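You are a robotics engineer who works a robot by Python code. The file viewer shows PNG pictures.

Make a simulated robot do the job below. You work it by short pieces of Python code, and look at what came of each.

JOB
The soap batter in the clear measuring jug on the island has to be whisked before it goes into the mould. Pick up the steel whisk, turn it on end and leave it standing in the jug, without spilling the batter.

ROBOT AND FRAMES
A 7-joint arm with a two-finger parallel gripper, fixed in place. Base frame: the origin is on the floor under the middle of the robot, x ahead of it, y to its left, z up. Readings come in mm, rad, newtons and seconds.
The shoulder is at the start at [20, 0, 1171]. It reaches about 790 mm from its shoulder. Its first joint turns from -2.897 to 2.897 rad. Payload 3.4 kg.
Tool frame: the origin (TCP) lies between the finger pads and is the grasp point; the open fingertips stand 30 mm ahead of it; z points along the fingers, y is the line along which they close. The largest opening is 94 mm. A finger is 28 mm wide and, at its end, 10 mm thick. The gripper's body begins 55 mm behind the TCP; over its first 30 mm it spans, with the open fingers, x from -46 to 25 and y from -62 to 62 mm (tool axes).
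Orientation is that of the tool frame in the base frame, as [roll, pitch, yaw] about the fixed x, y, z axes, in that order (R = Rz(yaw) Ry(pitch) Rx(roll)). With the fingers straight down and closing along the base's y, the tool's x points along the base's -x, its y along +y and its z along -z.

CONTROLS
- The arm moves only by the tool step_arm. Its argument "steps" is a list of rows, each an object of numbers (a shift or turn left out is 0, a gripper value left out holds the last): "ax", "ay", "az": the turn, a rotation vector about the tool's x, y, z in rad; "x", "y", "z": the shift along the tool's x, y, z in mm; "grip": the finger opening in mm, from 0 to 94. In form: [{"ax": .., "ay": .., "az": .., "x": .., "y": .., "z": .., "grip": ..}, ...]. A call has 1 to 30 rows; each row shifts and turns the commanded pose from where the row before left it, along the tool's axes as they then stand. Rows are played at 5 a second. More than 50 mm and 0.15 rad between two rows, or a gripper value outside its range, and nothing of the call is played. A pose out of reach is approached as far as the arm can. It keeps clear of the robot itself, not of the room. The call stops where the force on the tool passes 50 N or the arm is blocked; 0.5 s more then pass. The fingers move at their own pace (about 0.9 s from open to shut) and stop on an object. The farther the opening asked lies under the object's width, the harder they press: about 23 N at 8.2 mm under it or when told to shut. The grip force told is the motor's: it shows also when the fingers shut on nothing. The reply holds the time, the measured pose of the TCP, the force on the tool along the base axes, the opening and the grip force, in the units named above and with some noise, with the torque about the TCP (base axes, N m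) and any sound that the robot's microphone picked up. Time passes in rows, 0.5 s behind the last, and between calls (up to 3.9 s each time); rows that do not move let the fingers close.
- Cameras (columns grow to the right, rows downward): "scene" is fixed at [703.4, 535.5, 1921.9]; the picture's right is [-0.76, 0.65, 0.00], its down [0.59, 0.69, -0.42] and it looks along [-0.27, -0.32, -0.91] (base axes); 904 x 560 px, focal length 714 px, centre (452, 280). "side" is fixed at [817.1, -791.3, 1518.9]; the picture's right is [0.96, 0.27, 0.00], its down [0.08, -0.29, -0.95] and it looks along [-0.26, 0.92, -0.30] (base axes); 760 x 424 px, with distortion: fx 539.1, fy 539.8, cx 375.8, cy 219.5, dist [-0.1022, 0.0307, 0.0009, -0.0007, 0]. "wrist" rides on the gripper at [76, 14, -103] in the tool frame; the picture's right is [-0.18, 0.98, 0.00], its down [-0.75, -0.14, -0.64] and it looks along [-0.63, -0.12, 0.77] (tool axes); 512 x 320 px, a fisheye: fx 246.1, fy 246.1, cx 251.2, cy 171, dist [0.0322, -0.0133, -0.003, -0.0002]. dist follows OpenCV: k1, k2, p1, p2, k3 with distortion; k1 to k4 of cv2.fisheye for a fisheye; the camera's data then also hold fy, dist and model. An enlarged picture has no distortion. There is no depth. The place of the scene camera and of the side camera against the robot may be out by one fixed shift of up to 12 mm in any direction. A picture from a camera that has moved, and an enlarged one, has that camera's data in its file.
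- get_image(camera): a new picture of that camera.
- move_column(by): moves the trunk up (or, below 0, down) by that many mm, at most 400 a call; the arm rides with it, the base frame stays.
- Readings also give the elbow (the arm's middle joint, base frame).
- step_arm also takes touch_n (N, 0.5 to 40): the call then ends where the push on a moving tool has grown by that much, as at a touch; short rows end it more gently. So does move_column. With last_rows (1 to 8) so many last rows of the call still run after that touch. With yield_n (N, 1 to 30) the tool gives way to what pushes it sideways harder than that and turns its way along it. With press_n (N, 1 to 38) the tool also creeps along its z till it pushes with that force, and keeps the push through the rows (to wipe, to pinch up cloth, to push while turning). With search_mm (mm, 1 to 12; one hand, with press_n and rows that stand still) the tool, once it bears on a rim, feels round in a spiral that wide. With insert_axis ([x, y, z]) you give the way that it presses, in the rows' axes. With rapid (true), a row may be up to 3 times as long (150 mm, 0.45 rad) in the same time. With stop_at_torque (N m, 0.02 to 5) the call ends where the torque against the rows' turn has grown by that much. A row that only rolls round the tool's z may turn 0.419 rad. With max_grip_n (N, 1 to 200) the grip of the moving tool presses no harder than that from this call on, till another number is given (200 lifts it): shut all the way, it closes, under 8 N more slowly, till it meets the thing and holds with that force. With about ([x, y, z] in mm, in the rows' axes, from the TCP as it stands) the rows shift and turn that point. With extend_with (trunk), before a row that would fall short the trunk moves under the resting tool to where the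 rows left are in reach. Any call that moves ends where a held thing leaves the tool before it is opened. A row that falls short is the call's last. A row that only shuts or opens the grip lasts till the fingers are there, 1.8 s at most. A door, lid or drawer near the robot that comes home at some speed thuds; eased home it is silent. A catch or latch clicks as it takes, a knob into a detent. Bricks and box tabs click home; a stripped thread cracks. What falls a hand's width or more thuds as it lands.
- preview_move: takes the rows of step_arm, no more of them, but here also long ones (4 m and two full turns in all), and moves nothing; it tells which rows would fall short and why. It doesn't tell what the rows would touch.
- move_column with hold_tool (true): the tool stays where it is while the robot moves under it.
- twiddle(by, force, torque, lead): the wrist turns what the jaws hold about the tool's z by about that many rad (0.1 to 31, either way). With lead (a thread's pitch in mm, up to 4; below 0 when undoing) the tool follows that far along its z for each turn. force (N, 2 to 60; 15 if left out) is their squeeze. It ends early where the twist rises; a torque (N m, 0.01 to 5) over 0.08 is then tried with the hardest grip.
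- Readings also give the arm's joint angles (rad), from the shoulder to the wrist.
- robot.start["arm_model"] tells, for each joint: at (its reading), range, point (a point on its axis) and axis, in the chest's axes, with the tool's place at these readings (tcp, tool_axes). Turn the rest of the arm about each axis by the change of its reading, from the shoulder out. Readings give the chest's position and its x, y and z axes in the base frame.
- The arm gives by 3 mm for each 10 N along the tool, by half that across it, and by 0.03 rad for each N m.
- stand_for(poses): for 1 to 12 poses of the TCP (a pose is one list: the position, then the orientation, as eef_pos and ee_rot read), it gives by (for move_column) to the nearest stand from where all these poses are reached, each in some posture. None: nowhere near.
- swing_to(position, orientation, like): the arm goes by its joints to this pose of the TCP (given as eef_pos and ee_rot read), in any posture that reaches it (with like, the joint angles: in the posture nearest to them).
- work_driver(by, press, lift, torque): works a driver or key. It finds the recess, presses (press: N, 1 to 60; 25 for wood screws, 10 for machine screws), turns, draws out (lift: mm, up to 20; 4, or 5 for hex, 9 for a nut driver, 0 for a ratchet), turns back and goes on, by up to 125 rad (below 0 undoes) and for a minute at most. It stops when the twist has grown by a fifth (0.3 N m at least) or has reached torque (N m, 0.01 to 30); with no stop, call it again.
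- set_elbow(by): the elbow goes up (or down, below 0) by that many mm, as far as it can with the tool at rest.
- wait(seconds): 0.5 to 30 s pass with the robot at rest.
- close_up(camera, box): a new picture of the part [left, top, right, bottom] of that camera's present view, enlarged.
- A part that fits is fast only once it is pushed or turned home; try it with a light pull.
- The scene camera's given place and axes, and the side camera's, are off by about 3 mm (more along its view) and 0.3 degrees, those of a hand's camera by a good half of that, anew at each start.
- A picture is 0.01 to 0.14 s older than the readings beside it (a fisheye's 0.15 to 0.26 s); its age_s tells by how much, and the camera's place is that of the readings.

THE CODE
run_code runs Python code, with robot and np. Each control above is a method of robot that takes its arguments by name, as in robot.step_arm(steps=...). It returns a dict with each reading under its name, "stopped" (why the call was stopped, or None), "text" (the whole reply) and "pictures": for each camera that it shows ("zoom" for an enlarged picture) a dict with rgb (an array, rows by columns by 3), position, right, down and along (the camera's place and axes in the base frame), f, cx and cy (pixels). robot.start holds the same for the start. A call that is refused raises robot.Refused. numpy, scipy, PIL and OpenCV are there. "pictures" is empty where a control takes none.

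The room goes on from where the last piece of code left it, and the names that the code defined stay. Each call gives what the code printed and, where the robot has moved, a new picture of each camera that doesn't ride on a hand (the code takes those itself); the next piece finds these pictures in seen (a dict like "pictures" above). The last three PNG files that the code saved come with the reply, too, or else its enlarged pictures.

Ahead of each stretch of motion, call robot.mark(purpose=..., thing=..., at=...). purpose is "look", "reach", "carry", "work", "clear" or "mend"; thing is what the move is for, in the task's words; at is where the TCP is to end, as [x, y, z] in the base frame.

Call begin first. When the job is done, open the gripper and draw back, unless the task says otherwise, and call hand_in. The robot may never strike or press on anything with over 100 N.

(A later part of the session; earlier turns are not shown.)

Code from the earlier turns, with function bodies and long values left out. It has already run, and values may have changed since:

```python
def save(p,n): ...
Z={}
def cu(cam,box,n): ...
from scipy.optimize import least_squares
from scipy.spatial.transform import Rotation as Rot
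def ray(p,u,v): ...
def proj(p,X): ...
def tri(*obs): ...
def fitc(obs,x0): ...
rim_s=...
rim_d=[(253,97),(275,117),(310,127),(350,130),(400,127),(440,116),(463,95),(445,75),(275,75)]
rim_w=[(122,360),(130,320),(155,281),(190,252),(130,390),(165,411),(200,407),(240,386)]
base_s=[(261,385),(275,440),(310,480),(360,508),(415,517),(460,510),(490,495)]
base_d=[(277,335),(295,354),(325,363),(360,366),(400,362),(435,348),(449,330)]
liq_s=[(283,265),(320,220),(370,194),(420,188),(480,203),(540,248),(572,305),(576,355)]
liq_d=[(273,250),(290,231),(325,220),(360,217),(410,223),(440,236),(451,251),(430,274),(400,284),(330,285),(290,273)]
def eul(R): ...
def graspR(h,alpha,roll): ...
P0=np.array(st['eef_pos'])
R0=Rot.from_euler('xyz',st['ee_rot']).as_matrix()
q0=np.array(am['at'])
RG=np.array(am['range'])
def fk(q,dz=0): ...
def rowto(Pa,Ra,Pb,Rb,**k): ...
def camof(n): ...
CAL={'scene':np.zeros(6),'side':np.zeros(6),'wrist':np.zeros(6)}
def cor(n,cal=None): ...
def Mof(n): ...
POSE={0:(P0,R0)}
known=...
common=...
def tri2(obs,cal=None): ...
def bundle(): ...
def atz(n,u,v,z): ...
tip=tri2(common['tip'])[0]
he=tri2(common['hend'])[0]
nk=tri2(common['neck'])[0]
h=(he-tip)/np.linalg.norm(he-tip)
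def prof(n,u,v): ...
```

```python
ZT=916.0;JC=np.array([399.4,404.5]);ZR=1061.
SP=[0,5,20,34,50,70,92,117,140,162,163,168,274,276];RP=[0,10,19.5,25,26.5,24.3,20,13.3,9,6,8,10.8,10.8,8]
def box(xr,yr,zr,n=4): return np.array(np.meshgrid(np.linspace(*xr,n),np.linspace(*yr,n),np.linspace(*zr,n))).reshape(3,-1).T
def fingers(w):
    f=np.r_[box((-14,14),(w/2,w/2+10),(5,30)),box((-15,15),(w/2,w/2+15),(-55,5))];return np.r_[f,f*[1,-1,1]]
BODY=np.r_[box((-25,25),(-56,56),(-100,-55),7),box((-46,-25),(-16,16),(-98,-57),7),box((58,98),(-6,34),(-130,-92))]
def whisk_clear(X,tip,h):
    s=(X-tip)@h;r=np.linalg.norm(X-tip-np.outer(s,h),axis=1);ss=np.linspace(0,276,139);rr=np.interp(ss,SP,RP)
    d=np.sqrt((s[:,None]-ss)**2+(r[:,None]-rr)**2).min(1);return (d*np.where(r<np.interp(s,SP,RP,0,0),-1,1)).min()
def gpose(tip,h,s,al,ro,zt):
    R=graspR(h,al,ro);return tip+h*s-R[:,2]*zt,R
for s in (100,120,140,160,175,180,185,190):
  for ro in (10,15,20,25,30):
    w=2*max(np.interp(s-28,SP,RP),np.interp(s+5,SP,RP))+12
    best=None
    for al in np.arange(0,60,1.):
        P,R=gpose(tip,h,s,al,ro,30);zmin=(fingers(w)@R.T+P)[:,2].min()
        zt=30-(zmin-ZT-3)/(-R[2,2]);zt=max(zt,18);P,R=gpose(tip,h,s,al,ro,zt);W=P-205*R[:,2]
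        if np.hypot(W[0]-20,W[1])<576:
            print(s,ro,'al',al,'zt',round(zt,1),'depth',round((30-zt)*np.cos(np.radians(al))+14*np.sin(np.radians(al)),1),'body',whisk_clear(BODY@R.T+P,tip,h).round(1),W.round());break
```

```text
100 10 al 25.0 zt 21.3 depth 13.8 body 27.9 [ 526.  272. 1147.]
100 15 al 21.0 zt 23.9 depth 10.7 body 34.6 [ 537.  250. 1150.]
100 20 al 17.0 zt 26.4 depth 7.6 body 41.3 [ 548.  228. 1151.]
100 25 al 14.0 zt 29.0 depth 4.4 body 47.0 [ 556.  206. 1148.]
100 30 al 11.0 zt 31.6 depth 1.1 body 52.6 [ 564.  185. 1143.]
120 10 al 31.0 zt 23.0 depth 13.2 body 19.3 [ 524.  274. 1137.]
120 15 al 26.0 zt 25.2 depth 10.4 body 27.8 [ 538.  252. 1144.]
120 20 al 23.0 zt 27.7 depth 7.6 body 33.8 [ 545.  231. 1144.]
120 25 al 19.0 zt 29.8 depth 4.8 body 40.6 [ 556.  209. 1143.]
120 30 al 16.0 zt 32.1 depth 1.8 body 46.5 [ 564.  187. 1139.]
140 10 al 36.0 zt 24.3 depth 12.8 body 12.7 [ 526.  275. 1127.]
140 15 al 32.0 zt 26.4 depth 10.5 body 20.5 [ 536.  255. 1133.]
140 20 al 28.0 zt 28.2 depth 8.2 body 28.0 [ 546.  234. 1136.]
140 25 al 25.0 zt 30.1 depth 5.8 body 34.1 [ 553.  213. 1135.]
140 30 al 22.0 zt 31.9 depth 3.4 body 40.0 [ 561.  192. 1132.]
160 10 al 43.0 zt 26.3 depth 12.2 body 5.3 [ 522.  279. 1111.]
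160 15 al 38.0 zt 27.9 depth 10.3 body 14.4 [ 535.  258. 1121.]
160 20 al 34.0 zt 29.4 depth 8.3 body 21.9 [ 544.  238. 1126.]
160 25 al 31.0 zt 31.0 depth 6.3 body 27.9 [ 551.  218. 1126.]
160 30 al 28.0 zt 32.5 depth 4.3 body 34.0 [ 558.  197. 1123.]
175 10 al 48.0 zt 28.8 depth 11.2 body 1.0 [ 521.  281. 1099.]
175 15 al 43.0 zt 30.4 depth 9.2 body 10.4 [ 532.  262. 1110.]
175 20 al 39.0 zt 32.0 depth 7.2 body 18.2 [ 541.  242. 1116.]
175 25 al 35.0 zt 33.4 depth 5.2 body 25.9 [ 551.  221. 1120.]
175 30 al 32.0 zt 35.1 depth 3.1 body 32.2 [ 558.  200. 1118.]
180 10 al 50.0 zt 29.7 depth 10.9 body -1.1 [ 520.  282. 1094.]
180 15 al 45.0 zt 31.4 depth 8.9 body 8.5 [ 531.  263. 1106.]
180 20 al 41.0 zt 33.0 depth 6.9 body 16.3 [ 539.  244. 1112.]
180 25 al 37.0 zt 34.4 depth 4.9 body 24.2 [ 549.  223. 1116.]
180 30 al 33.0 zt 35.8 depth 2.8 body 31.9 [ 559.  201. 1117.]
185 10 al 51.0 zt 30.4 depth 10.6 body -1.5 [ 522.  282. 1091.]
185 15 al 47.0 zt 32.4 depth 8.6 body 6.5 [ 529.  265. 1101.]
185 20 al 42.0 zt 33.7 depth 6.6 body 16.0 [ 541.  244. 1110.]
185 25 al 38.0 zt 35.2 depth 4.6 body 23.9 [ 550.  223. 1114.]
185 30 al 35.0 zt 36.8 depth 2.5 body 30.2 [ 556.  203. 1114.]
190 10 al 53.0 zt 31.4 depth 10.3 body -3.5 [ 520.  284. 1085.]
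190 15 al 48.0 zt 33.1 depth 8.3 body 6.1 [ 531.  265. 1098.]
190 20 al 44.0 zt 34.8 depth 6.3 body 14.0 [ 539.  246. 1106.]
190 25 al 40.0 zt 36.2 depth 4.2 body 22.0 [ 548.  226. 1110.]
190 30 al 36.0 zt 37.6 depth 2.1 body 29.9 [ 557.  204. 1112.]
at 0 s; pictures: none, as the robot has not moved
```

```python
jh=np.array([436.3,320.6])-JC;jd=np.r_[jh/np.linalg.norm(jh),0];jn=np.cross(jd,[0,0,1])
for n,u,v in [('wj',120,375),('wj',95,390),('wj',72,398),('wj',48,358)]:
    o,d=ray(cor(n),u,v);X=o+d*((np.r_[JC,0]-o)@jn)/(d@jn);print(((X-np.r_[JC,0])@jd).round(),X[2].round())
E1=atz('scene',638,348,ZT);E2=atz('scene',200,315,ZT);ed=(E2-E1)/np.linalg.norm(E2-E1);en=np.cross([0,0,1],ed);print(E1,E2,en)
th=np.linspace(0,2*np.pi,48,endpoint=False)
JUG=np.concatenate([np.c_[JC[0]+r*np.cos(th),JC[1]+r*np.sin(th),np.full(48,z)] for r,z in[(51,920),(53,950),(55,985),(57,1025),(60,1062)]]
 +[np.array([np.r_[JC,z]+jd*r+jn*k for r,z in[(60,1055),(75,1055),(90,1052),(100,1040),(102,1020),(101,1000),(100,980),(99,960),(97,940)] for k in(-11,0,11)])]+[np.array([[371,471,1062.]])])
def segd(X,a,b):
    t=np.clip((X-a)@(b-a)/((b-a)@(b-a)),0,1);return np.linalg.norm(X-a-np.outer(t,b-a),axis=1).min()
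from scipy.spatial import cKDTree
JT=cKDTree(JUG)
def jug_clear(P,R,zs=1140,w=36):
    W=P-205*R[:,2];S=np.array([20,0,zs])
    return np.array([segd(JUG,W,W+(S-W)*.45)-45,segd(JUG,W,P-125*R[:,2])-42,JT.query(np.r_[BODY,fingers(w)]@R.T+P)[0].min()])
def yawed(h,psi): 
    c=np.hypot(h[0],h[1]);return np.array([c*np.cos(np.radians(psi)),c*np.sin(np.radians(psi)),h[2]])
res=[]
for psi in range(-40,-81,-5):
  h2=yawed(h,psi);best=None
  for x in range(470,570,5):
    for y in range(280,400,5):
      t2=np.array([x,y,tip[2]])
      if (t2+h2*276-E1)@en<38 or (t2+h2*50-E1)@en<50: continue
      P,R=gpose(t2,h2,183,47,15,32);W=P-205*R[:,2]
      if np.hypot(W[0]-20,W[1])>573: continue
      c=jug_clear(P,R)
      if c.min()<27: continue
      P2,R2=gpose(t2,h2,215,3,10,22);W2=P2-205*R2[:,2];r2=np.hypot(W2[0]-20,W2[1])
      if best is None or r2<best[0]: best=(round(r2),x,y,c.round(),round(np.hypot(W[0]-20,W[1])),round((t2+h2*276-E1)@en))
  print(psi,best)
```

```text
58.0 1048.0
79.0 1049.0
96.0 1041.0
91.0 936.0
[269.635 440.072 916.   ] [735.374 -27.02  916.   ] [ 0.708  0.706 -0.   ]
-40 (606, 470, 305, array([37., 39., 83.]), 510, 71)
-45 (590, 470, 310, array([31., 34., 79.]), 510, 50)
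-50 (587, 485, 315, array([30., 33., 84.]), 523, 41)
-55 (595, 510, 325, array([30., 34., 91.]), 547, 42)
-60 (598, 530, 335, array([30., 39., 97.]), 568, 39)
-65 None
-70 None
-75 None
-80 None
at 0 s; pictures: none, as the robot has not moved
```

```python
def ik(P,R,qs,dz=0):
    def res(q):
        p,r,_=fk(q,dz);return np.r_[p-P,300*Rot.from_matrix(r.T@R).as_rotvec(),q[2]*1]
    s=least_squares(res,np.clip(qs,RG[:,0]+.01,RG[:,1]-.01),bounds=(RG[:,0],RG[:,1]));return s.x,np.abs(s.fun[:6]).max()
def slerp(Ra,Rb,t): return Ra@Rot.from_rotvec(t*Rot.from_matrix(Ra.T@Rb).as_rotvec()).as_matrix()
def swtw(Ra,Rb,sign=0):
    c=np.cross(Ra[:,2],Rb[:,2]);sw=c/np.linalg.norm(c)*np.arctan2(np.linalg.norm(c),Ra[:,2]@Rb[:,2])
    M=(Rot.from_rotvec(sw).as_matrix()@Ra).T@Rb;tw=np.arctan2(M[1,0],M[0,0])
    if sign*tw<0: tw+=sign*2*np.pi
    return lambda t,t2=None: Rot.from_rotvec(sw*t).as_matrix()@Ra@Rot.from_rotvec([0,0,tw*(t if t2 is None else t2)]).as_matrix()
def sample(f,vl=40,va=0.14,ramp=3):
    ts=np.linspace(0,1,401);ps=[f(t) for t in ts]
    c=np.r_[0,np.cumsum([max(np.linalg.norm(b[0]-a[0])/vl,Rot.from_matrix(a[1].T@b[1]).magnitude()/va,1e-9) for a,b in zip(ps,ps[1:])])]
    n=1
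    while True:
        w=np.minimum(1,np.minimum(np.arange(1,n+1),np.arange(n,0,-1))/(ramp+1))
        if w.sum()>=c[-1]:break
        n+=1
    return [f(np.interp(u,c,ts)) for u in np.cumsum(w)/w.sum()*c[-1]]
def rows_of(start,poses):
    out=[];a=start
    for b in poses: out.append(rowto(*a,*b));a=b
    return out
G1=gpose(tip,h,183,47,15,32)
n1=graspR(h,20,15)[:,2]
PRE=(G1[0]-35*n1,G1[1])
t2=np.array([485,315,tip[2]]);h2=yawed(h,-50)
S1=gpose(t2,h2,183,47,15,32)
G2=gpose(t2,h2,212,9,10.5,23.5)
def finalR(phi,lean,pitch=0):
    p,l,e=np.radians([phi,lean,pitch]);z=np.array([np.cos(p)*np.cos(e),np.sin(p)*np.cos(e),np.sin(e)]);rt=np.array([np.sin(p),-np.cos(p),0]);up=np.cross(rt,z)
    x=up*np.cos(l)+rt*np.sin(l);return np.c_[x,np.cross(z,x),z]
tipT=G2[1].T@(t2-G2[0]);hT=G2[1].T@h2
RF=finalR(50,13.5);print(RF@hT)
UP=(np.r_[JC,1100]-RF@tipT,RF);FIN=(np.r_[JC,920]-RF@tipT,RF)
fr=swtw(R0,PRE[1],-1)
seq=[((P0+PRE[0])/2+[0,0,40],fr(.5)),PRE,G1,S1,G2,(G2[0]-60*G2[1][:,2],G2[1]),((G2[0]+UP[0])/2+[0,0,40],slerp(G2[1],RF,.5)),UP,FIN]
q=q0.copy()
for P,R in seq:
    q[3]=max(q[3],.8);q,e=ik(P,R,q,-30);W=P-205*R[:,2];print(P.round(),q,round(e,2),np.hypot(W[0]-20,W[1]).round(),W[2].round(),jug_clear(P,R).round(),((fingers(34)@R.T+P)[:,2].min()-ZT).round(1))
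print(robot.preview_move(steps=rows_of((P0,R0),seq))['text'])
```

```text
[ 0.277 -0.028  0.96 ]
[ 511.  235. 1179.] [-0.548  0.617 -0.     1.153  0.308  0.99  -1.181] 0.0 471.0 1368.0 [265. 218. 127.] 223.6
[661. 274. 989.] [-0.518  1.241 -0.     0.784  0.309  0.355 -2.581] 0.0 559.0 1133.0 [ 79.  85. 114.] 35.3
[672. 281. 956.] [-0.521  1.405 -0.     0.537  0.321  0.433 -2.607] 0.0 572.0 1101.0 [ 59.  69. 124.] 2.8
[584. 188. 956.] [-0.653  1.23  -0.     1.003  0.85   0.442 -2.061] 0.0 523.0 1101.0 [30. 33. 84.] 2.8
[616. 152. 955.] [-0.253  1.279  0.     0.602  0.016  1.056 -2.01 ] 0.0 574.0 1156.0 [182. 183. 178.] 3.2
[ 604.  149. 1014.] [-0.254  1.119  0.     0.728  0.017  1.091 -2.01 ] 0.0 562.0 1214.0 [209. 195. 179.] 62.0
[ 530.  266. 1169.] [-0.51   0.482 -0.     1.709  0.06   0.006 -2.399] 0.0 409.0 1289.0 [226. 171. 135.] 212.9
[ 443.  380. 1304.] [-1.02   0.404 -0.611  1.862 -0.531 -0.658 -3.002] 0.01 367.0 1304.0 [235. 208. 193.] 365.5
[ 443.  380. 1124.] [-1.251  1.139 -1.233  1.986 -1.192 -1.305 -3.002] 0.03 367.0 1124.0 [109.  48.  16.] 185.5
every row is in reach
at 0 s; pictures: scene, side
```

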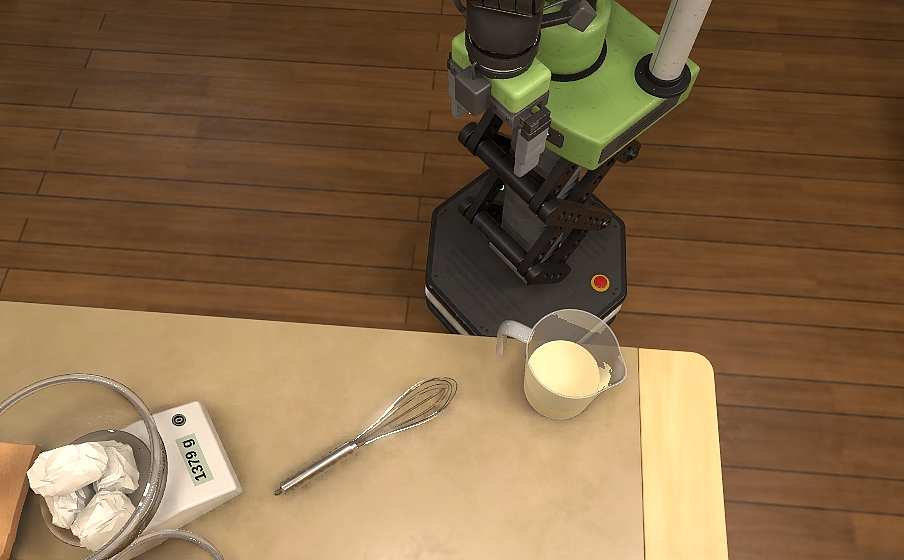

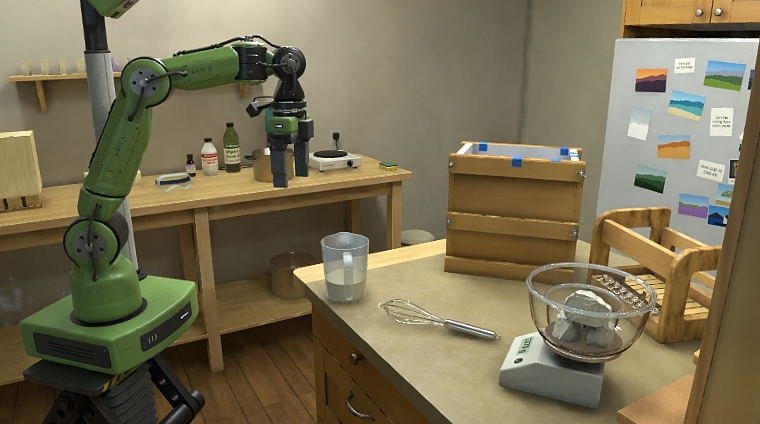

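```python
for s2,al2 in((212,9),(220,10)):
  G2=gpose(t2,h2,s2,al2,10.5,24);W=G2[0]-205*G2[1][:,2];print(np.hypot(W[0]-20,W[1]))
  tipT=G2[1].T@(t2-G2[0]);hT=G2[1].T@h2
  for phi in(20,30,40):
    for pit in(0,8):
        RF=finalR(phi,15.5 if pit else 13,pit);hh=RF@hT;e=hh[:2]/np.linalg.norm(hh[:2])
        o=[]
        for z in(1100,920):
            P=np.r_[JC+e*6,z]-RF@tipT;q,er=ik(P,RF,np.array([-.8,.5,0,1.9,0,-.8,-2.7]),-30);o.append(q)
        print(s2,phi,pit,hh,*o,jug_clear(P,RF,w=22).round(),jug_clear(P,RF,w=70).round())
```

```text
573.6591791218805
212 20 0 [ 0.223 -0.155  0.962] [-1.08   0.397 -0.     1.863  0.861 -0.493 -2.412] [-1.124  0.908 -0.     2.003  1.342 -0.769 -1.668] [108.  47.  17.] [108.  47.  17.]
212 20 8 [ 0.111 -0.24   0.964] [-1.151  0.43  -0.     2.045  1.153 -0.678 -2.059] [-1.42   1.13  -0.401  2.141  1.466 -0.684 -1.066] [128.  62.  21.] [128.  62.  21.]
212 30 0 [ 0.247 -0.114  0.962] [-0.932  0.338 -0.     1.915  0.51  -0.618 -2.602] [-1.022  0.867 -0.     2.049  1.181 -1.028 -1.792] [107.  47.  17.] [107.  47.  17.]
212 30 8 [ 0.151 -0.217  0.964] [-0.985  0.348 -0.     2.098  0.763 -0.878 -2.306] [-0.055  1.553  1.616  2.107  1.466 -1.693 -3.002] [128.  62.  21.] [128.  62.  21.]
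212 40 0 [ 0.263 -0.07   0.962] [-0.75   0.324 -0.     1.914  0.066 -0.665 -2.874] [-0.796  0.749 -0.     2.07   0.301 -1.234 -2.63 ] [108.  47.  17.] [108.  47.  17.]
212 40 8 [ 0.187 -0.188  0.964] [-0.717  0.305 -0.     2.092  0.034 -0.966 -2.846] [-0.697  0.8   -0.     2.185 -0.06  -1.555 -2.931] [128.  62.  21.] [128.  62.  21.]
575.5087739431694
220 20 0 [ 0.239 -0.149  0.96 ] [-1.063  0.392 -0.     1.833  0.83  -0.477 -2.45 ] [-1.108  0.883 -0.     1.988  1.297 -0.774 -1.726] [106.  49.  23.] [106.  49.  23.]
220 20 8 [ 0.127 -0.234  0.964] [-1.133  0.412 -0.     2.021  1.106 -0.672 -2.116] [-1.392  1.095 -0.378  2.132  1.466 -0.706 -1.11 ] [126.  62.  24.] [126.  62.  24.]
220 30 0 [ 0.261 -0.105  0.96 ] [-0.918  0.337  0.     1.882  0.481 -0.591 -2.632] [-1.003  0.835 -0.     2.032  1.091 -1.023 -1.891] [106.  49.  23.] [106.  49.  23.]
220 30 8 [ 0.166 -0.208  0.964] [-0.964  0.333 -0.     2.07   0.702 -0.857 -2.368] [-0.053  1.529  1.628  2.1    1.466 -1.663 -3.002] [126.  62.  24.] [126.  62.  24.]
220 40 0 [ 0.275 -0.058  0.96 ] [-0.743  0.327 -0.     1.877  0.056 -0.632 -2.882] [-0.773  0.732 -0.     2.049  0.212 -1.202 -2.717] [106.  49.  23.] [106.  49.  23.]
220 40 8 [ 0.2   -0.176  0.964] [-0.707  0.3   -0.     2.062  0.016 -0.931 -2.86 ] [-0.696  0.78  -0.     2.171 -0.038 -1.52  -2.909] [126.  62.  24.] [126.  62.  24.]
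at 0 s; pictures: none, as the robot has not moved
```

```python
def pose(r): return np.array(r['eef_pos'],float),Rot.from_euler('xyz',r['ee_rot']).as_matrix()
def bez(pts):
    pts=[np.array(p,float) for p in pts]
    def f(t):
        q=pts
        while len(q)>1:q=[a+(b-a)*t for a,b in zip(q,q[1:])]
        return q[0]
    return f
fp=bez([P0,P0+[130,30,-30],PRE[0]-130*graspR(h,30,15)[:,2],PRE[0]])
ps=sample(lambda t:(fp(t),fr(t,1-(1-t)**1.4)),vl=38,va=0.147,ramp=2)
print(len(ps),np.min([jug_clear(*p,zs=1171) for p in ps],0),max(np.linalg.norm(p[0]-205*p[1][:,2]-[20,0,1171]) for p in ps),min(whisk_clear(np.r_[BODY,fingers(36)]@p[1].T+p[0],tip,h) for p in ps))
rows=rows_of((P0,R0),ps);rows[8]['grip']=36
pv=robot.preview_move(steps=rows)['text'];print(pv)
if len(rows)<=30 and pv.startswith('every'):
    robot.mark(purpose='reach',thing='steel whisk',at=[float(v) for v in G1[0]])
    r=robot.step_arm(steps=rows);print(r['text']);CMD=PRE
    P,R=pose(r);print(P-CMD[0],Rot.from_matrix(CMD[1].T@R).as_rotvec())
    g=robot.get_image(camera='wrist');print(g['text']);Z['w1']=g['pictures']['wrist'];save(Z['w1'],'w1.png')
    cu('wrist',[160,40,340,220],'w1z')
    cu('side',[350,240,530,345],'d1z')
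```

```text
23 [ 79.703  84.675 107.315] 560.7507250661936 20.80340454119512
every row is in reach
time: 5.1
eef_pos: [661.3, 274.6, 987.3]
ee_rot: [-2.788, -0.722, -0.406]
force: [0.7, 0.3, 0.1]
wrist_torque: [0.01, 0.01, -0.01]
gripper_width: 35.7
grip_force: 0.0
joint angles: [-0.73, 1.436, -1.112, 0.726, -0.548, 0.218, -1.585]
elbow: [280.8, 189.2, 1196.6]
joints allow a turn about the tool's z of: [6.283, -2.618]
trunk travel left (down, up): [-290.0, 95.0]
chest position: [2.2, 2.7, 1169.4]
chest axes: [[1.0, 0.0, -0.002], [0.0, 1.0, -0.0019], [0.002, 0.0019, 1.0]]
[ 0.263  0.939 -1.34 ] [-0.002  0.001  0.004]
taken
w1z (512, 512, 3) {'position': array([ 637.4,  229.3, 1104.2]), 'right': array([-0.284, -0.881, -0.378]), 'down': array([-0.951,  0.311, -0.01 ]), 'along': array([ 0.126,  0.356, -0.926]), 'f': 608.7, 'cx': 259.6, 'cy': 378.4, 'age_s': 0.185}
d1z (422, 760, 3) {'position': array([ 817.1, -791.3, 1518.9]), 'right': array([0.962, 0.274, 0.   ]), 'down': array([ 0.082, -0.287, -0.954]), 'along': array([-0.262,  0.918, -0.299]), 'f': 2133.8, 'cx': 121.8, 'cy': -81.3, 'age_s': 0.023}
at 5 s; pictures: scene, side, w1.png, w1z.png, d1z.png
```

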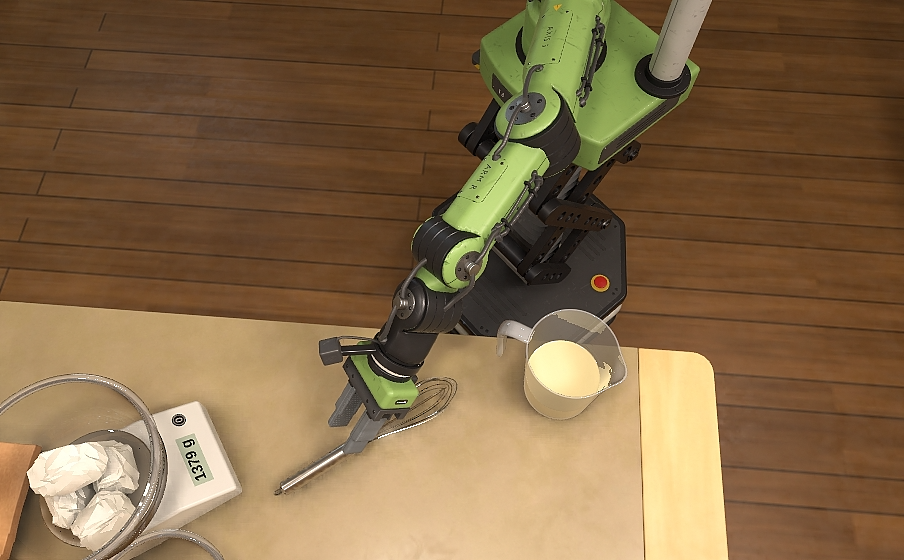

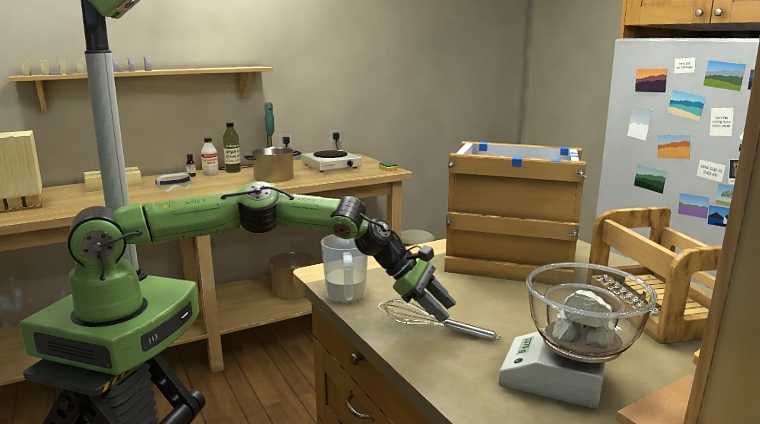

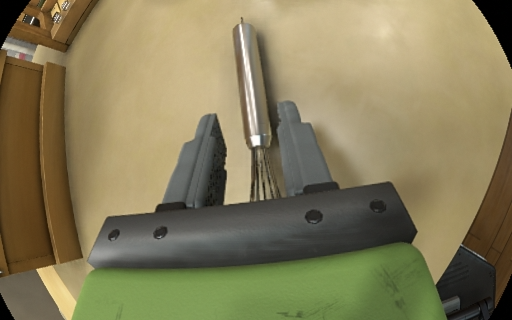

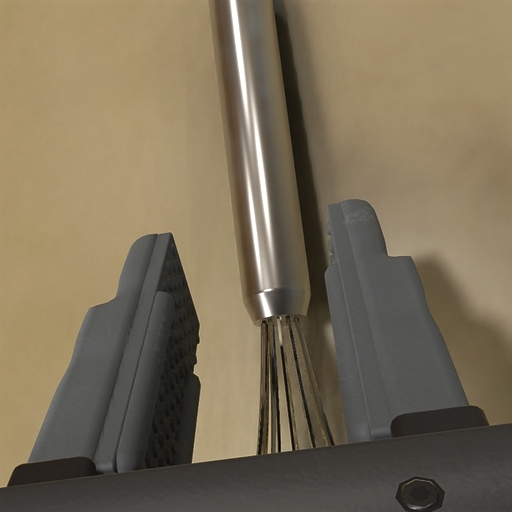

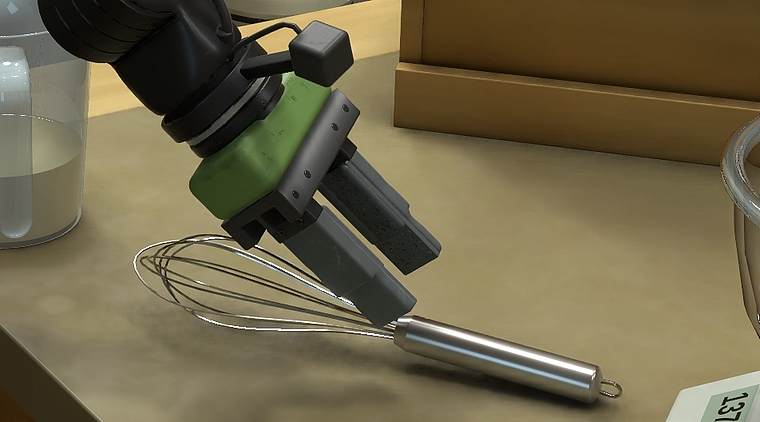

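```python
POSE[1]=pose(r)
cu('scene',[270,385,450,497],'s1z')
cu('side',[395,275,515,345],'d1y')
cu('wrist',[175,5,325,155],'w1y')
```

```text
s1z (560, 904, 3) {'position': array([ 703.4,  535.5, 1921.9]), 'right': array([-0.761,  0.649,  0.   ]), 'down': array([ 0.588,  0.69 , -0.423]), 'along': array([-0.275, -0.322, -0.906]), 'f': 3568.6, 'cx': 912.0, 'cy': -525.0, 'age_s': 0.039}
d1y (422, 760, 3) {'position': array([ 817.1, -791.3, 1518.9]), 'right': array([0.962, 0.274, 0.   ]), 'down': array([ 0.082, -0.287, -0.954]), 'along': array([-0.262,  0.918, -0.299]), 'f': 3184.7, 'cx': -93.3, 'cy': -327.8, 'age_s': 0.023}
w1y (512, 512, 3) {'position': array([ 637.4,  229.3, 1104.2]), 'right': array([-0.284, -0.881, -0.378]), 'down': array([-0.951,  0.311, -0.01 ]), 'along': array([ 0.126,  0.356, -0.926]), 'f': 680.3, 'cx': 260.0, 'cy': 556.1, 'age_s': 0.185}
at 5 s; pictures: s1z.png, d1y.png, w1y.png
```

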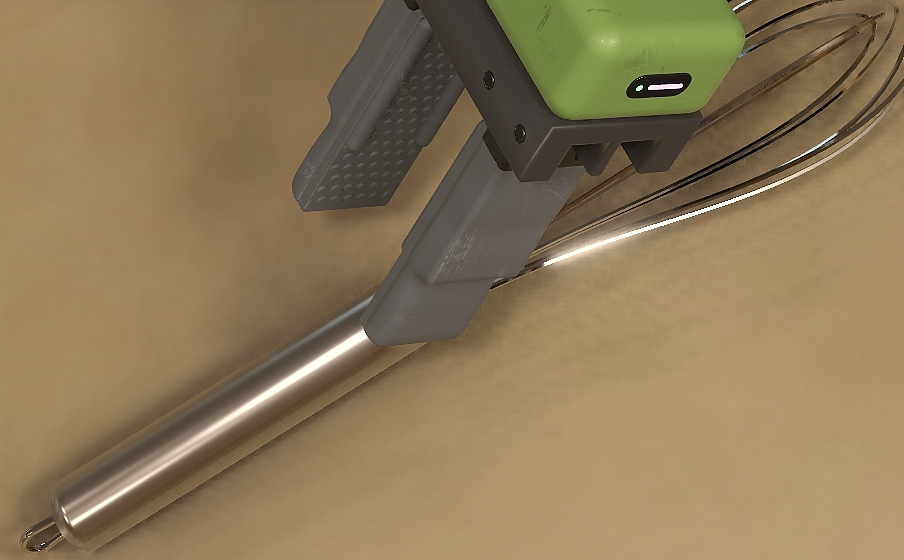

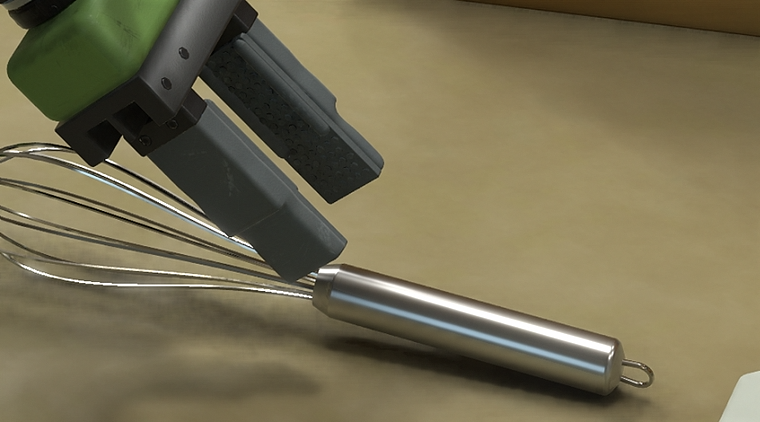

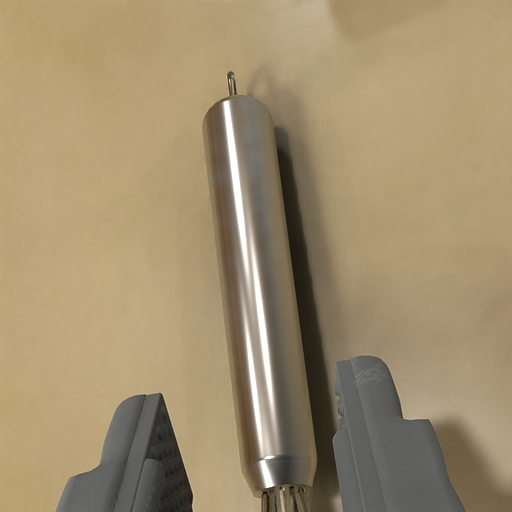

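```python
new=[('s1z',1,(1,-17.9,30),(302,211)),('s1z',1,(-1,-17.9,30),(387,205)),('d1y',1,(1,-17.9,30),(380,175)),('d1y',1,(-1,-17.9,30),(330,204)),('w1y',1,(1,-17.9,30),(161,392)),('w1y',1,(1,17.9,30),(336,361))]
for n,k,t,uv in new:
    P,R=POSE[k];print(n,uv,proj(cor(n),P+R@np.array([t[0]*13.8,t[1],t[2]])))
known+=new
common['loop']=[('sw',95,499),('dw',677,311),('w1y',231,72)]
common['neck'].append(('w1z',279,316))
print(proj(cor('w1y'),tri2(common['loop'][:2])[0]),proj(cor('w1z'),nk))
bundle()
for k,obs in common.items(): print(k,*tri2(obs))
for n,k,t,uv in known:
    P,R=POSE[k];print(n,uv,proj(cor(n),P+R@np.array([t[0]*12.8,t[1],t[2]])))
print(fitc([('sj',rim_s),('dj',rim_d),('wj',rim_w)],[400,400,1050,55])[0])
print(fitc([('sj',base_s),('dj',base_d)],[400,400,900,50])[0])
```

```text
s1z (302, 211) [353.918 319.26 ]
s1z (387, 205) [439.524 310.344]
d1y (380, 175) [379.97 182.32]
d1y (330, 204) [330.29  210.373]
w1y (161, 392) [146.418 372.434]
w1y (336, 361) [317.236 341.999]
[215.999  57.13 ] [266.921 310.752]
{'scene': array([ -4.642,   6.759, -15.375,  -0.006,   0.001,  -0.015]), 'side': array([10.388, -6.164, -5.871, -0.013, -0.005,  0.004]), 'wrist': array([-2.046,  3.956,  2.192,  0.009,  0.01 , -0.006])} [9.971 3.388 7.101] 13.352858928204382 {0: array([ 0.415,  2.231, -2.64 ]), 1: array([  1.788, -12.907,   1.896])} 553.514311357109
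loop [805.198 273.739 913.262] [ 1.321  5.98  -1.418 -3.1    0.477  0.962  1.779 -6.457  0.456]
hend [792.062 282.441 911.854] [ 3.08   0.219  0.186 -3.08  -0.219 -0.186]
neck [678.324 292.97  920.743] [ 1.74   4.89  -1.239 -2.762  0.374  1.369  1.817 -1.009  1.344 -0.795
 -4.255 -1.475]
tip [513.052 319.462 931.607] [ 1.247  0.198 -0.294 -1.247 -0.198  0.294]
spout [ 367.073  481.356 1048.064] [-1.879  0.526  0.708  2.45   1.17   0.769 -0.571 -1.696 -1.477]
jh [434.382 327.83  928.503] [ 4.671  2.558 -1.82  -1.817  1.315  3.69  -2.854 -3.873 -1.87 ]
corner [261.74  450.183 899.581] [-1.599  0.881  0.627  0.845  0.406  0.043  0.754 -1.288 -0.67 ]
wf1 (287, 202) [313.654 222.919]
wf1 (412, 480) [426.218 488.277]
wf2 (165, 196) [186.082 228.811]
ww (271, 200) [279.643 200.254]
sg2 (162, 150) [166.589 130.134]
sg2 (504, 476) [491.468 447.375]
dg2 (383, 329) [383.005 323.645]
dg2 (443, 332) [437.217 327.046]
dg2 (349, 384) [345.499 379.314]
s1z (302, 211) [342.537 259.791]
s1z (387, 205) [420.31  253.438]
d1y (380, 175) [371.997 163.633]
d1y (330, 204) [326.668 189.323]
w1y (161, 392) [156.285 380.791]
w1y (336, 361) [326.54  351.973]
[ 396.485  413.083 1051.315   60.087]
[395.21  416.17  902.724  51.779]
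at 5 s; pictures: none, as the robot has not moved
```

```python
for n,k in(('w0',0),('w1',1)):
    P,R=POSE[k];print(R.T@(Z[n]['position']-P),Z[n]['position']-P-R@[76,14,-103],'\n',R.T@Mof(n))
print(fk(np.array(r['joint angles']))[0],r['eef_pos'])
known[-6]=('s1z',1,(1,17.9,30),(302,211));known[-5]=('s1z',1,(-1,17.9,30),(387,205))
GIVEN={n:Z[n]['position'].copy() for n in Z if n[0]=='w'}
for n in GIVEN:
    P,R=POSE[1 if n.startswith('w1') else 0];Z[n]=dict(Z[n],position=P+R@[76,14,-103])
bundle()
for k,obs in common.items(): print(k,*tri2(obs))
for n,k,t,uv in known:
    P,R=POSE[k];print(n,uv,proj(cor(n),P+R@np.array([t[0]*13.8,t[1],t[2]])))
print(fitc([('sj',rim_s),('dj',rim_d),('wj',rim_w)],[400,400,1050,55])[0])
print(fitc([('sj',base_s),('dj',base_d)],[400,400,900,50])[0])
```

```text
[  78.262   13.941 -101.315] [-2.26  -0.07  -1.687] 
 [[-0.186 -0.755 -0.629]
 [ 0.983 -0.143 -0.119]
 [-0.    -0.64   0.768]]
[  74.206   16.588 -102.505] [-1.302 -1.897 -2.207] 
 [[-0.184 -0.754 -0.631]
 [ 0.983 -0.141 -0.119]
 [ 0.001 -0.642  0.767]]
[659.11  272.829 989.922] [661.3, 274.6, 987.3]
{'scene': array([-5.401,  2.495,  1.517, -0.002, -0.002,  0.002]), 'side': array([ 4.987,  2.406, -0.225, -0.003, -0.001,  0.   ]), 'wrist': array([ 0.617,  0.822,  2.228,  0.   , -0.001, -0.002])} [ 4.988 -1.198 -1.832] 13.802457721547643 {0: array([ 0.11 , -0.177, -0.238]), 1: array([0.443, 0.156, 0.464])} 21.36809985433766
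loop [799.584 266.295 925.188] [-0.371  0.042 -0.045  0.334  0.02   0.024  0.037 -0.063  0.021]
hend [787.649 269.401 925.512] [ 0.469  0.032  0.029 -0.469 -0.032 -0.029]
neck [676.27 285.85 933.41] [-0.294  0.285 -0.062 -0.993 -0.414 -0.514  0.44   0.233  0.414  0.847
 -0.104  0.161]
tip [514.465 309.527 943.384] [ 0.016  0.003 -0.004 -0.016 -0.003  0.004]
spout [ 371.41   471.231 1057.674] [-0.062 -0.296  0.046  2.043  1.12   1.088 -1.981 -0.824 -1.134]
jh [436.604 320.74  939.583] [ 4.605  0.161 -1.29  -0.933  1.114  2.786 -3.673 -1.275 -1.496]
corner [269.306 440.914 912.212] [-0.169 -0.051  0.078 -0.2   -0.175 -0.175  0.369  0.226  0.096]
wf1 (287, 202) [287.25 201.97]
wf1 (412, 480) [414.501 487.087]
wf2 (165, 196) [165.292 196.227]
ww (271, 200) [270.1   196.671]
sg2 (162, 150) [165.661 153.326]
sg2 (504, 476) [502.772 471.626]
dg2 (383, 329) [382.942 328.293]
dg2 (443, 332) [441.737 332.1  ]
dg2 (349, 384) [350.225 382.541]
s1z (302, 211) [302.974 210.795]
s1z (387, 205) [387.547 204.109]
d1y (380, 175) [377.708 177.138]
d1y (330, 204) [328.248 205.179]
w1y (161, 392) [163.347 390.323]
w1y (336, 361) [333.167 360.702]
[ 399.63   404.898 1059.63    58.693]
[399.854 405.074 915.017  50.603]
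at 5 s; pictures: none, as the robot has not moved
```

```python
tip=tri2(common['tip'])[0];he=tri2(common['hend'])[0];nk=tri2(common['neck'])[0];h=(he-tip)/np.linalg.norm(he-tip)
ZT=914.;JC=np.array([399.7,405.]);ZR=1060
G1=gpose(tip,h,184,47,15,32)
cur=pose(r)
print(G1[0],(fingers(36)@G1[1].T+G1[0])[:,2].min()-ZT,whisk_clear(BODY@G1[1].T+G1[0],tip,h),np.linalg.norm(G1[0]-205*G1[1][:,2]-[21,1,1170]))
def line(a,b,fr): return [(a[0]+(b[0]-a[0])*t,slerp(a[1],b[1],t)) for t in fr]
rows=rows_of(cur,line(cur,G1,np.linspace(0,1,9)[1:]))
pv=robot.preview_move(steps=rows)['text'];print(pv)
assert pv.startswith('every')
robot.mark(purpose='reach',thing='steel whisk',at=[float(v) for v in G1[0]])
r=robot.step_arm(steps=rows,touch_n=4);print(r['text']);print(pose(r)[0]-G1[0])
if not r['stopped'] and np.linalg.norm(pose(r)[0]-G1[0])<2.5:
    r=robot.step_arm(steps=[dict(grip=0)]);print(r['text'])
cu('wrist',[160,20,340,200],'w2z')
cu('side',[365,265,515,350],'d2z')
```

```text
[673.551 280.451 954.047] 2.423873277065127 6.080477120914513 576.9176966096034
every row is in reach
time: 7.3
eef_pos: [674.2, 278.7, 955.2]
ee_rot: [-2.789, -0.722, -0.402]
force: [0.6, -0.3, 0.3]
wrist_torque: [0.01, 0.01, 0.02]
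gripper_width: 35.7
grip_force: 0.2
joint angles: [-0.56, 1.569, -0.998, 0.312, -0.483, 0.429, -1.548]
elbow: [308.1, 144.3, 1151.2]
joints allow a turn about the tool's z of: [5.76, -1.396]
trunk travel left (down, up): [-290.0, 95.0]
chest position: [2.1, 1.2, 1168.6]
chest axes: [[1.0, 0.0, -0.0021], [0.0, 1.0, -0.0018], [0.0021, 0.0018, 1.0]]
[ 0.649 -1.751  1.153]
time: 8.3
eef_pos: [674.3, 278.7, 955.4]
ee_rot: [-2.792, -0.72, -0.401]
force: [0.1, 0.0, -0.3]
mean force: [0.2, 0.16, -0.1]
wrist_torque: [0.01, 0.03, 0.02]
gripper_width: 19.3
grip_force: 23.2
joint angles: [-0.555, 1.569, -0.983, 0.305, -0.476, 0.442, -1.562]
elbow: [311.5, 145.6, 1153.3]
joints allow a turn about the tool's z of: [5.76, -1.396]
trunk travel left (down, up): [-290.0, 95.0]
chest position: [2.1, 1.1, 1168.7]
chest axes: [[1.0, 0.0, -0.0022], [0.0, 1.0, -0.0017], [0.0022, 0.0017, 1.0]]
w2z (512, 512, 3) {'position': array([ 652.4,  235.4, 1071.5]), 'right': array([-0.286, -0.882, -0.374]), 'down': array([-0.95 ,  0.311, -0.008]), 'along': array([ 0.123,  0.353, -0.927]), 'f': 587.2, 'cx': 259.6, 'cy': 434.8, 'age_s': 0.173}
d2z (422, 760, 3) {'position': array([ 817.1, -791.3, 1518.9]), 'right': array([0.962, 0.274, 0.   ]), 'down': array([ 0.082, -0.287, -0.954]), 'along': array([-0.262,  0.918, -0.299]), 'f': 2629.3, 'cx': 62.3, 'cy': -222.0, 'age_s': 0.044}
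at 8 s; pictures: scene, side, w2z.png, d2z.png
```

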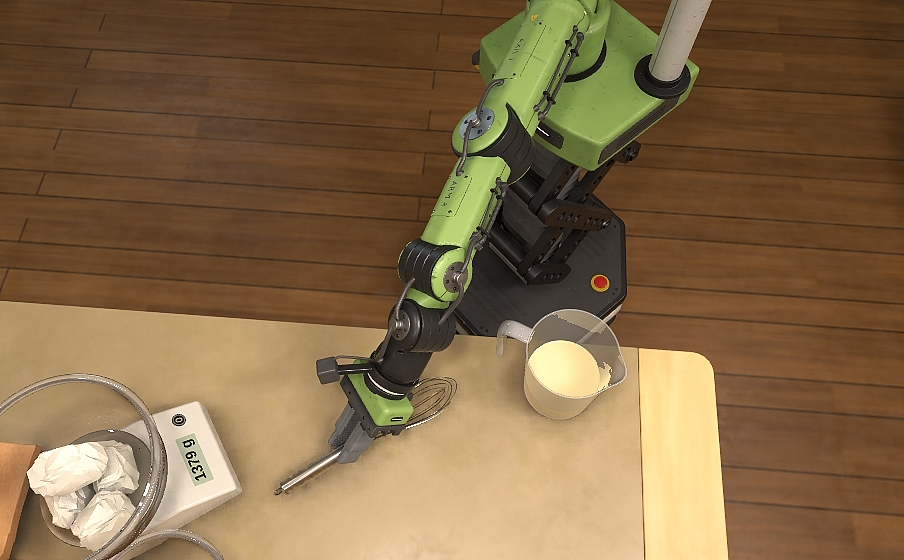

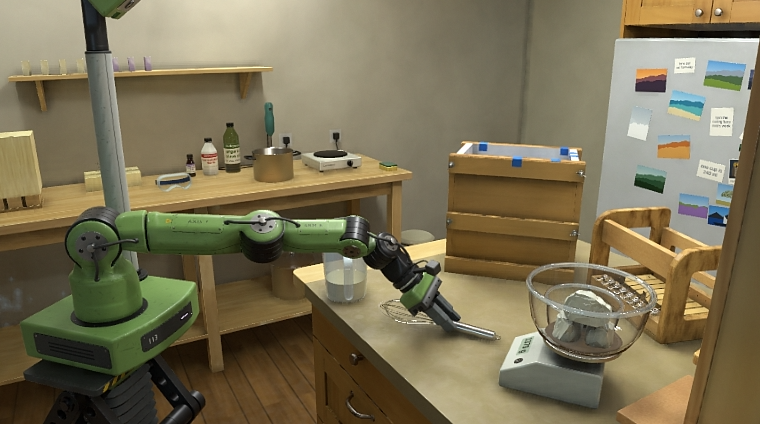

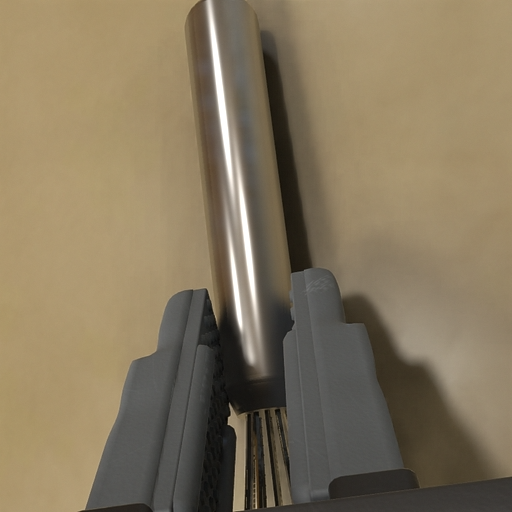

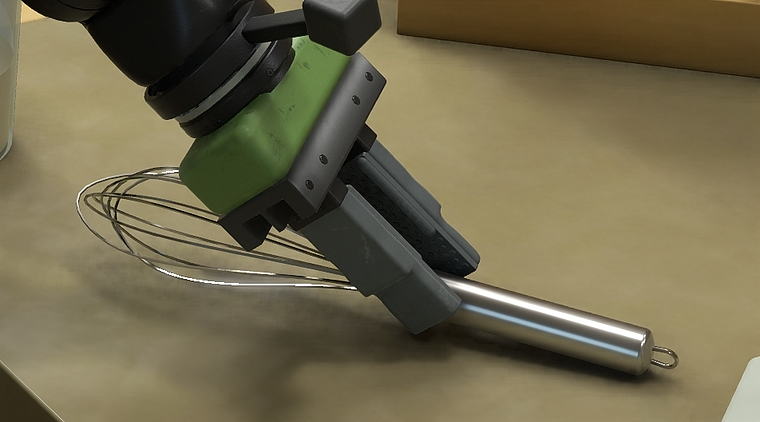

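```python
cur=pose(r);GR1=cur
tipA=tip+cur[1][:,1]*((cur[0]-tip)@cur[1][:,1])
psi0=np.degrees(np.arctan2(h[1],h[0]))
def moved(t2,psi,u,lift=0):
    Y=Rot.from_rotvec([0,0,np.radians(psi-psi0)*u]).as_matrix();c=tipA+(np.r_[t2[:2],tipA[2]]-tipA)*u
    return c+Y@(GR1[0]-tipA)+[0,0,lift],Y@GR1[1]
def ik3(P,R,qs,q3):
    def res(q):
        p,r,_=fk(q,-2);return np.r_[p-P,300*Rot.from_matrix(r.T@R).as_rotvec(),(q[2]-q3)*5]
    s=least_squares(res,np.clip(qs,RG[:,0]+.01,RG[:,1]-.01),bounds=(RG[:,0],RG[:,1]));return s.x,np.abs(s.fun[:6]).max()
for t2,psi in((np.array([485,315,tip[2]]),-50),(np.array([482,310,tip[2]]),-49)):
  S1=moved(t2,psi,1)
  for q3 in(-1.6,-1.2,-.8,-.4,0):
    q,e=ik3(*S1,np.array([-.7,1.4,q3,1,0,.4,-1.5]),q3);p=fk(q,-2)[2]
    print(q,round(e,2),[round(segd(JUG,p[i],p[i+1])) for i in(3,4,5)])
  h2=yawed(h,psi);G2=gpose(t2,h2,219,10,10.5,24);print(np.linalg.norm(G2[0]-205*G2[1][:,2]-[21,1,1169]),(t2+h2*276-E1)@en,(t2+h2*50-E1)@en,whisk_clear(JUG,t2,h2))
  print(robot.preview_move(steps=rows_of(cur,[moved(t2,psi,.5,15),S1,G2]))['text'])
```

```text
[-0.944  1.61  -1.6    0.952 -0.899  0.383 -0.701] 0.0 [113, 77, 77]
[-0.96   1.47  -1.2    1.086 -0.476  0.519 -1.046] 0.0 [110, 77, 77]
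[-0.898  1.347 -0.8    1.132 -0.008  0.562 -1.389] 0.0 [101, 77, 77]
[-0.78   1.284 -0.4    1.093  0.437  0.526 -1.715] 0.0 [92, 76, 77]
[-0.646  1.292 -0.     0.981  0.831  0.415 -2.029] 0.0 [86, 74, 76]
574.1489740554906 40.58944174363204 59.91976530820446 35.53379561183977
every row is in reach
[-0.962  1.613 -1.6    1.008 -0.881  0.346 -0.746] 0.0 [114, 80, 80]
[-0.97   1.464 -1.2    1.127 -0.465  0.481 -1.076] 0.0 [112, 80, 80]
[-0.902  1.336 -0.8    1.168 -0.009  0.524 -1.406] 0.0 [104, 80, 80]
[-0.779  1.268 -0.4    1.134  0.424  0.489 -1.718] 0.0 [95, 79, 80]
[-0.638  1.269 -0.     1.037  0.807  0.381 -2.016] 0.0 [90, 77, 80]
573.3711074743971 39.72735601249012 55.133212284559164 34.8938137541668
every row is in reach
at 8 s; pictures: scene, side
```

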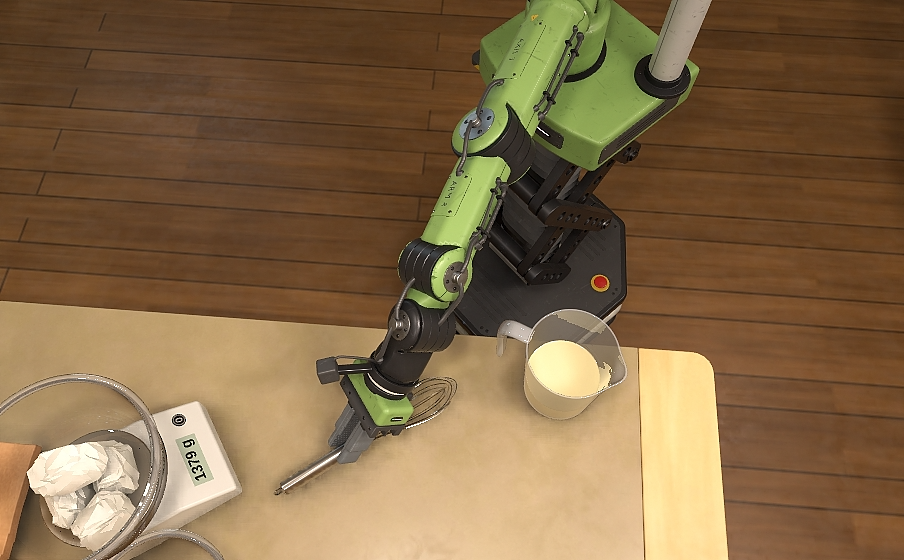

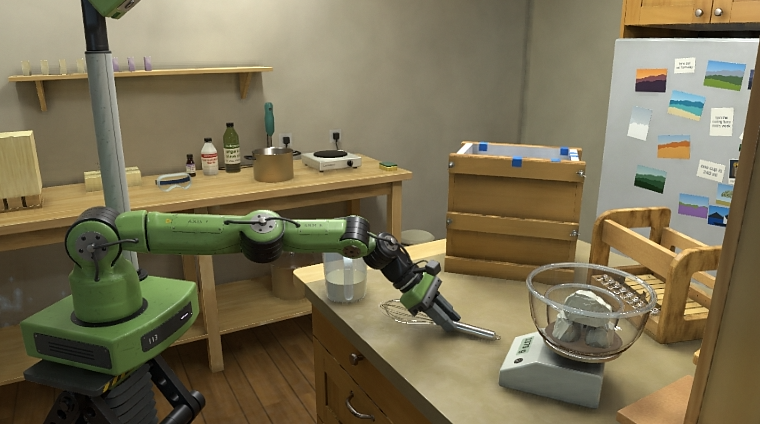

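```python
t2=np.array([482,310,tip[2]]);psi=-49
fb=bez([(0,0),(0,26),(1,22),(1,4)])
ps=sample(lambda t:moved(t2,psi,*fb(t)),vl=15,va=0.07,ramp=3)
rows=rows_of(cur,ps);pv=robot.preview_move(steps=rows)['text'];print(len(rows),pv);assert pv.startswith('every')
S1=moved(t2,psi,1)
robot.mark(purpose='carry',thing='steel whisk',at=[float(v) for v in S1[0]])
r=robot.step_arm(steps=rows);print(r['text']);cur=pose(r);print(cur[0]-S1[0])
if not r['stopped'] and r['gripper_width']>17:
    tg=(np.r_[cur[0][:2],S1[0][2]],cur[1])
    r=robot.step_arm(steps=rows_of(cur,line(cur,tg,[.6,1])),touch_n=3);print(r['text'])
cu('wrist',[160,20,340,200],'w3z')
cu('side',[340,260,520,375],'d3z')
cu('scene',[320,320,520,445],'s3z')
```

```text
14 every row is in reach
time: 12.2
eef_pos: [583.0, 181.6, 958.5]
ee_rot: [-2.792, -0.722, -1.11]
force: [0.5, 0.8, -2.0]
wrist_torque: [0.02, -0.03, 0.04]
gripper_width: 19.3
grip_force: 23.0
joint angles: [-0.972, 1.407, -1.079, 1.192, -0.319, 0.48, -1.194]
elbow: [225.1, 249.3, 1211.0]
joints allow a turn about the tool's z of: [5.76, -2.793]
trunk travel left (down, up): [-290.0, 95.0]
chest position: [3.1, 2.1, 1170.3]
chest axes: [[1.0, 0.0, -0.0017], [0.0, 1.0, -0.0019], [0.0017, 0.0019, 1.0]]
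[-0.871 -1.462  3.1  ]
time: 13.1
eef_pos: [581.1, 182.9, 955.0]
ee_rot: [-2.792, -0.722, -1.11]
force: [0.0, 0.1, 0.0]
wrist_torque: [0.02, 0.0, 0.01]
gripper_width: 19.3
grip_force: 22.9
joint angles: [-0.972, 1.412, -1.075, 1.192, -0.316, 0.478, -1.19]
elbow: [225.7, 250.1, 1206.9]
joints allow a turn about the tool's z of: [5.76, -2.793]
trunk travel left (down, up): [-290.0, 95.0]
chest position: [3.2, 2.2, 1170.3]
chest axes: [[1.0, 0.0, -0.0018], [0.0, 1.0, -0.002], [0.0018, 0.002, 1.0]]
w3z (512, 512, 3) {'position': array([ 536.3,  162.2, 1074. ]), 'right': array([-0.79 , -0.486, -0.374]), 'down': array([-0.521,  0.854, -0.009]), 'along': array([ 0.324,  0.188, -0.927]), 'f': 587.2, 'cx': 259.6, 'cy': 434.8, 'age_s': 0.185}
d3z (422, 760, 3) {'position': array([ 817.1, -791.3, 1518.9]), 'right': array([0.962, 0.274, 0.   ]), 'down': array([ 0.082, -0.287, -0.954]), 'along': array([-0.262,  0.918, -0.299]), 'f': 1940.5, 'cx': 181.0, 'cy': -145.9, 'age_s': 0.022}
s3z (560, 904, 3) {'position': array([ 703.4,  535.5, 1921.9]), 'right': array([-0.761,  0.649,  0.   ]), 'down': array([ 0.588,  0.69 , -0.423]), 'along': array([-0.275, -0.322, -0.906]), 'f': 3197.5, 'cx': 595.4, 'cy': -179.2, 'age_s': 0.038}
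at 13 s; pictures: scene, side, w3z.png, d3z.png, s3z.png
```

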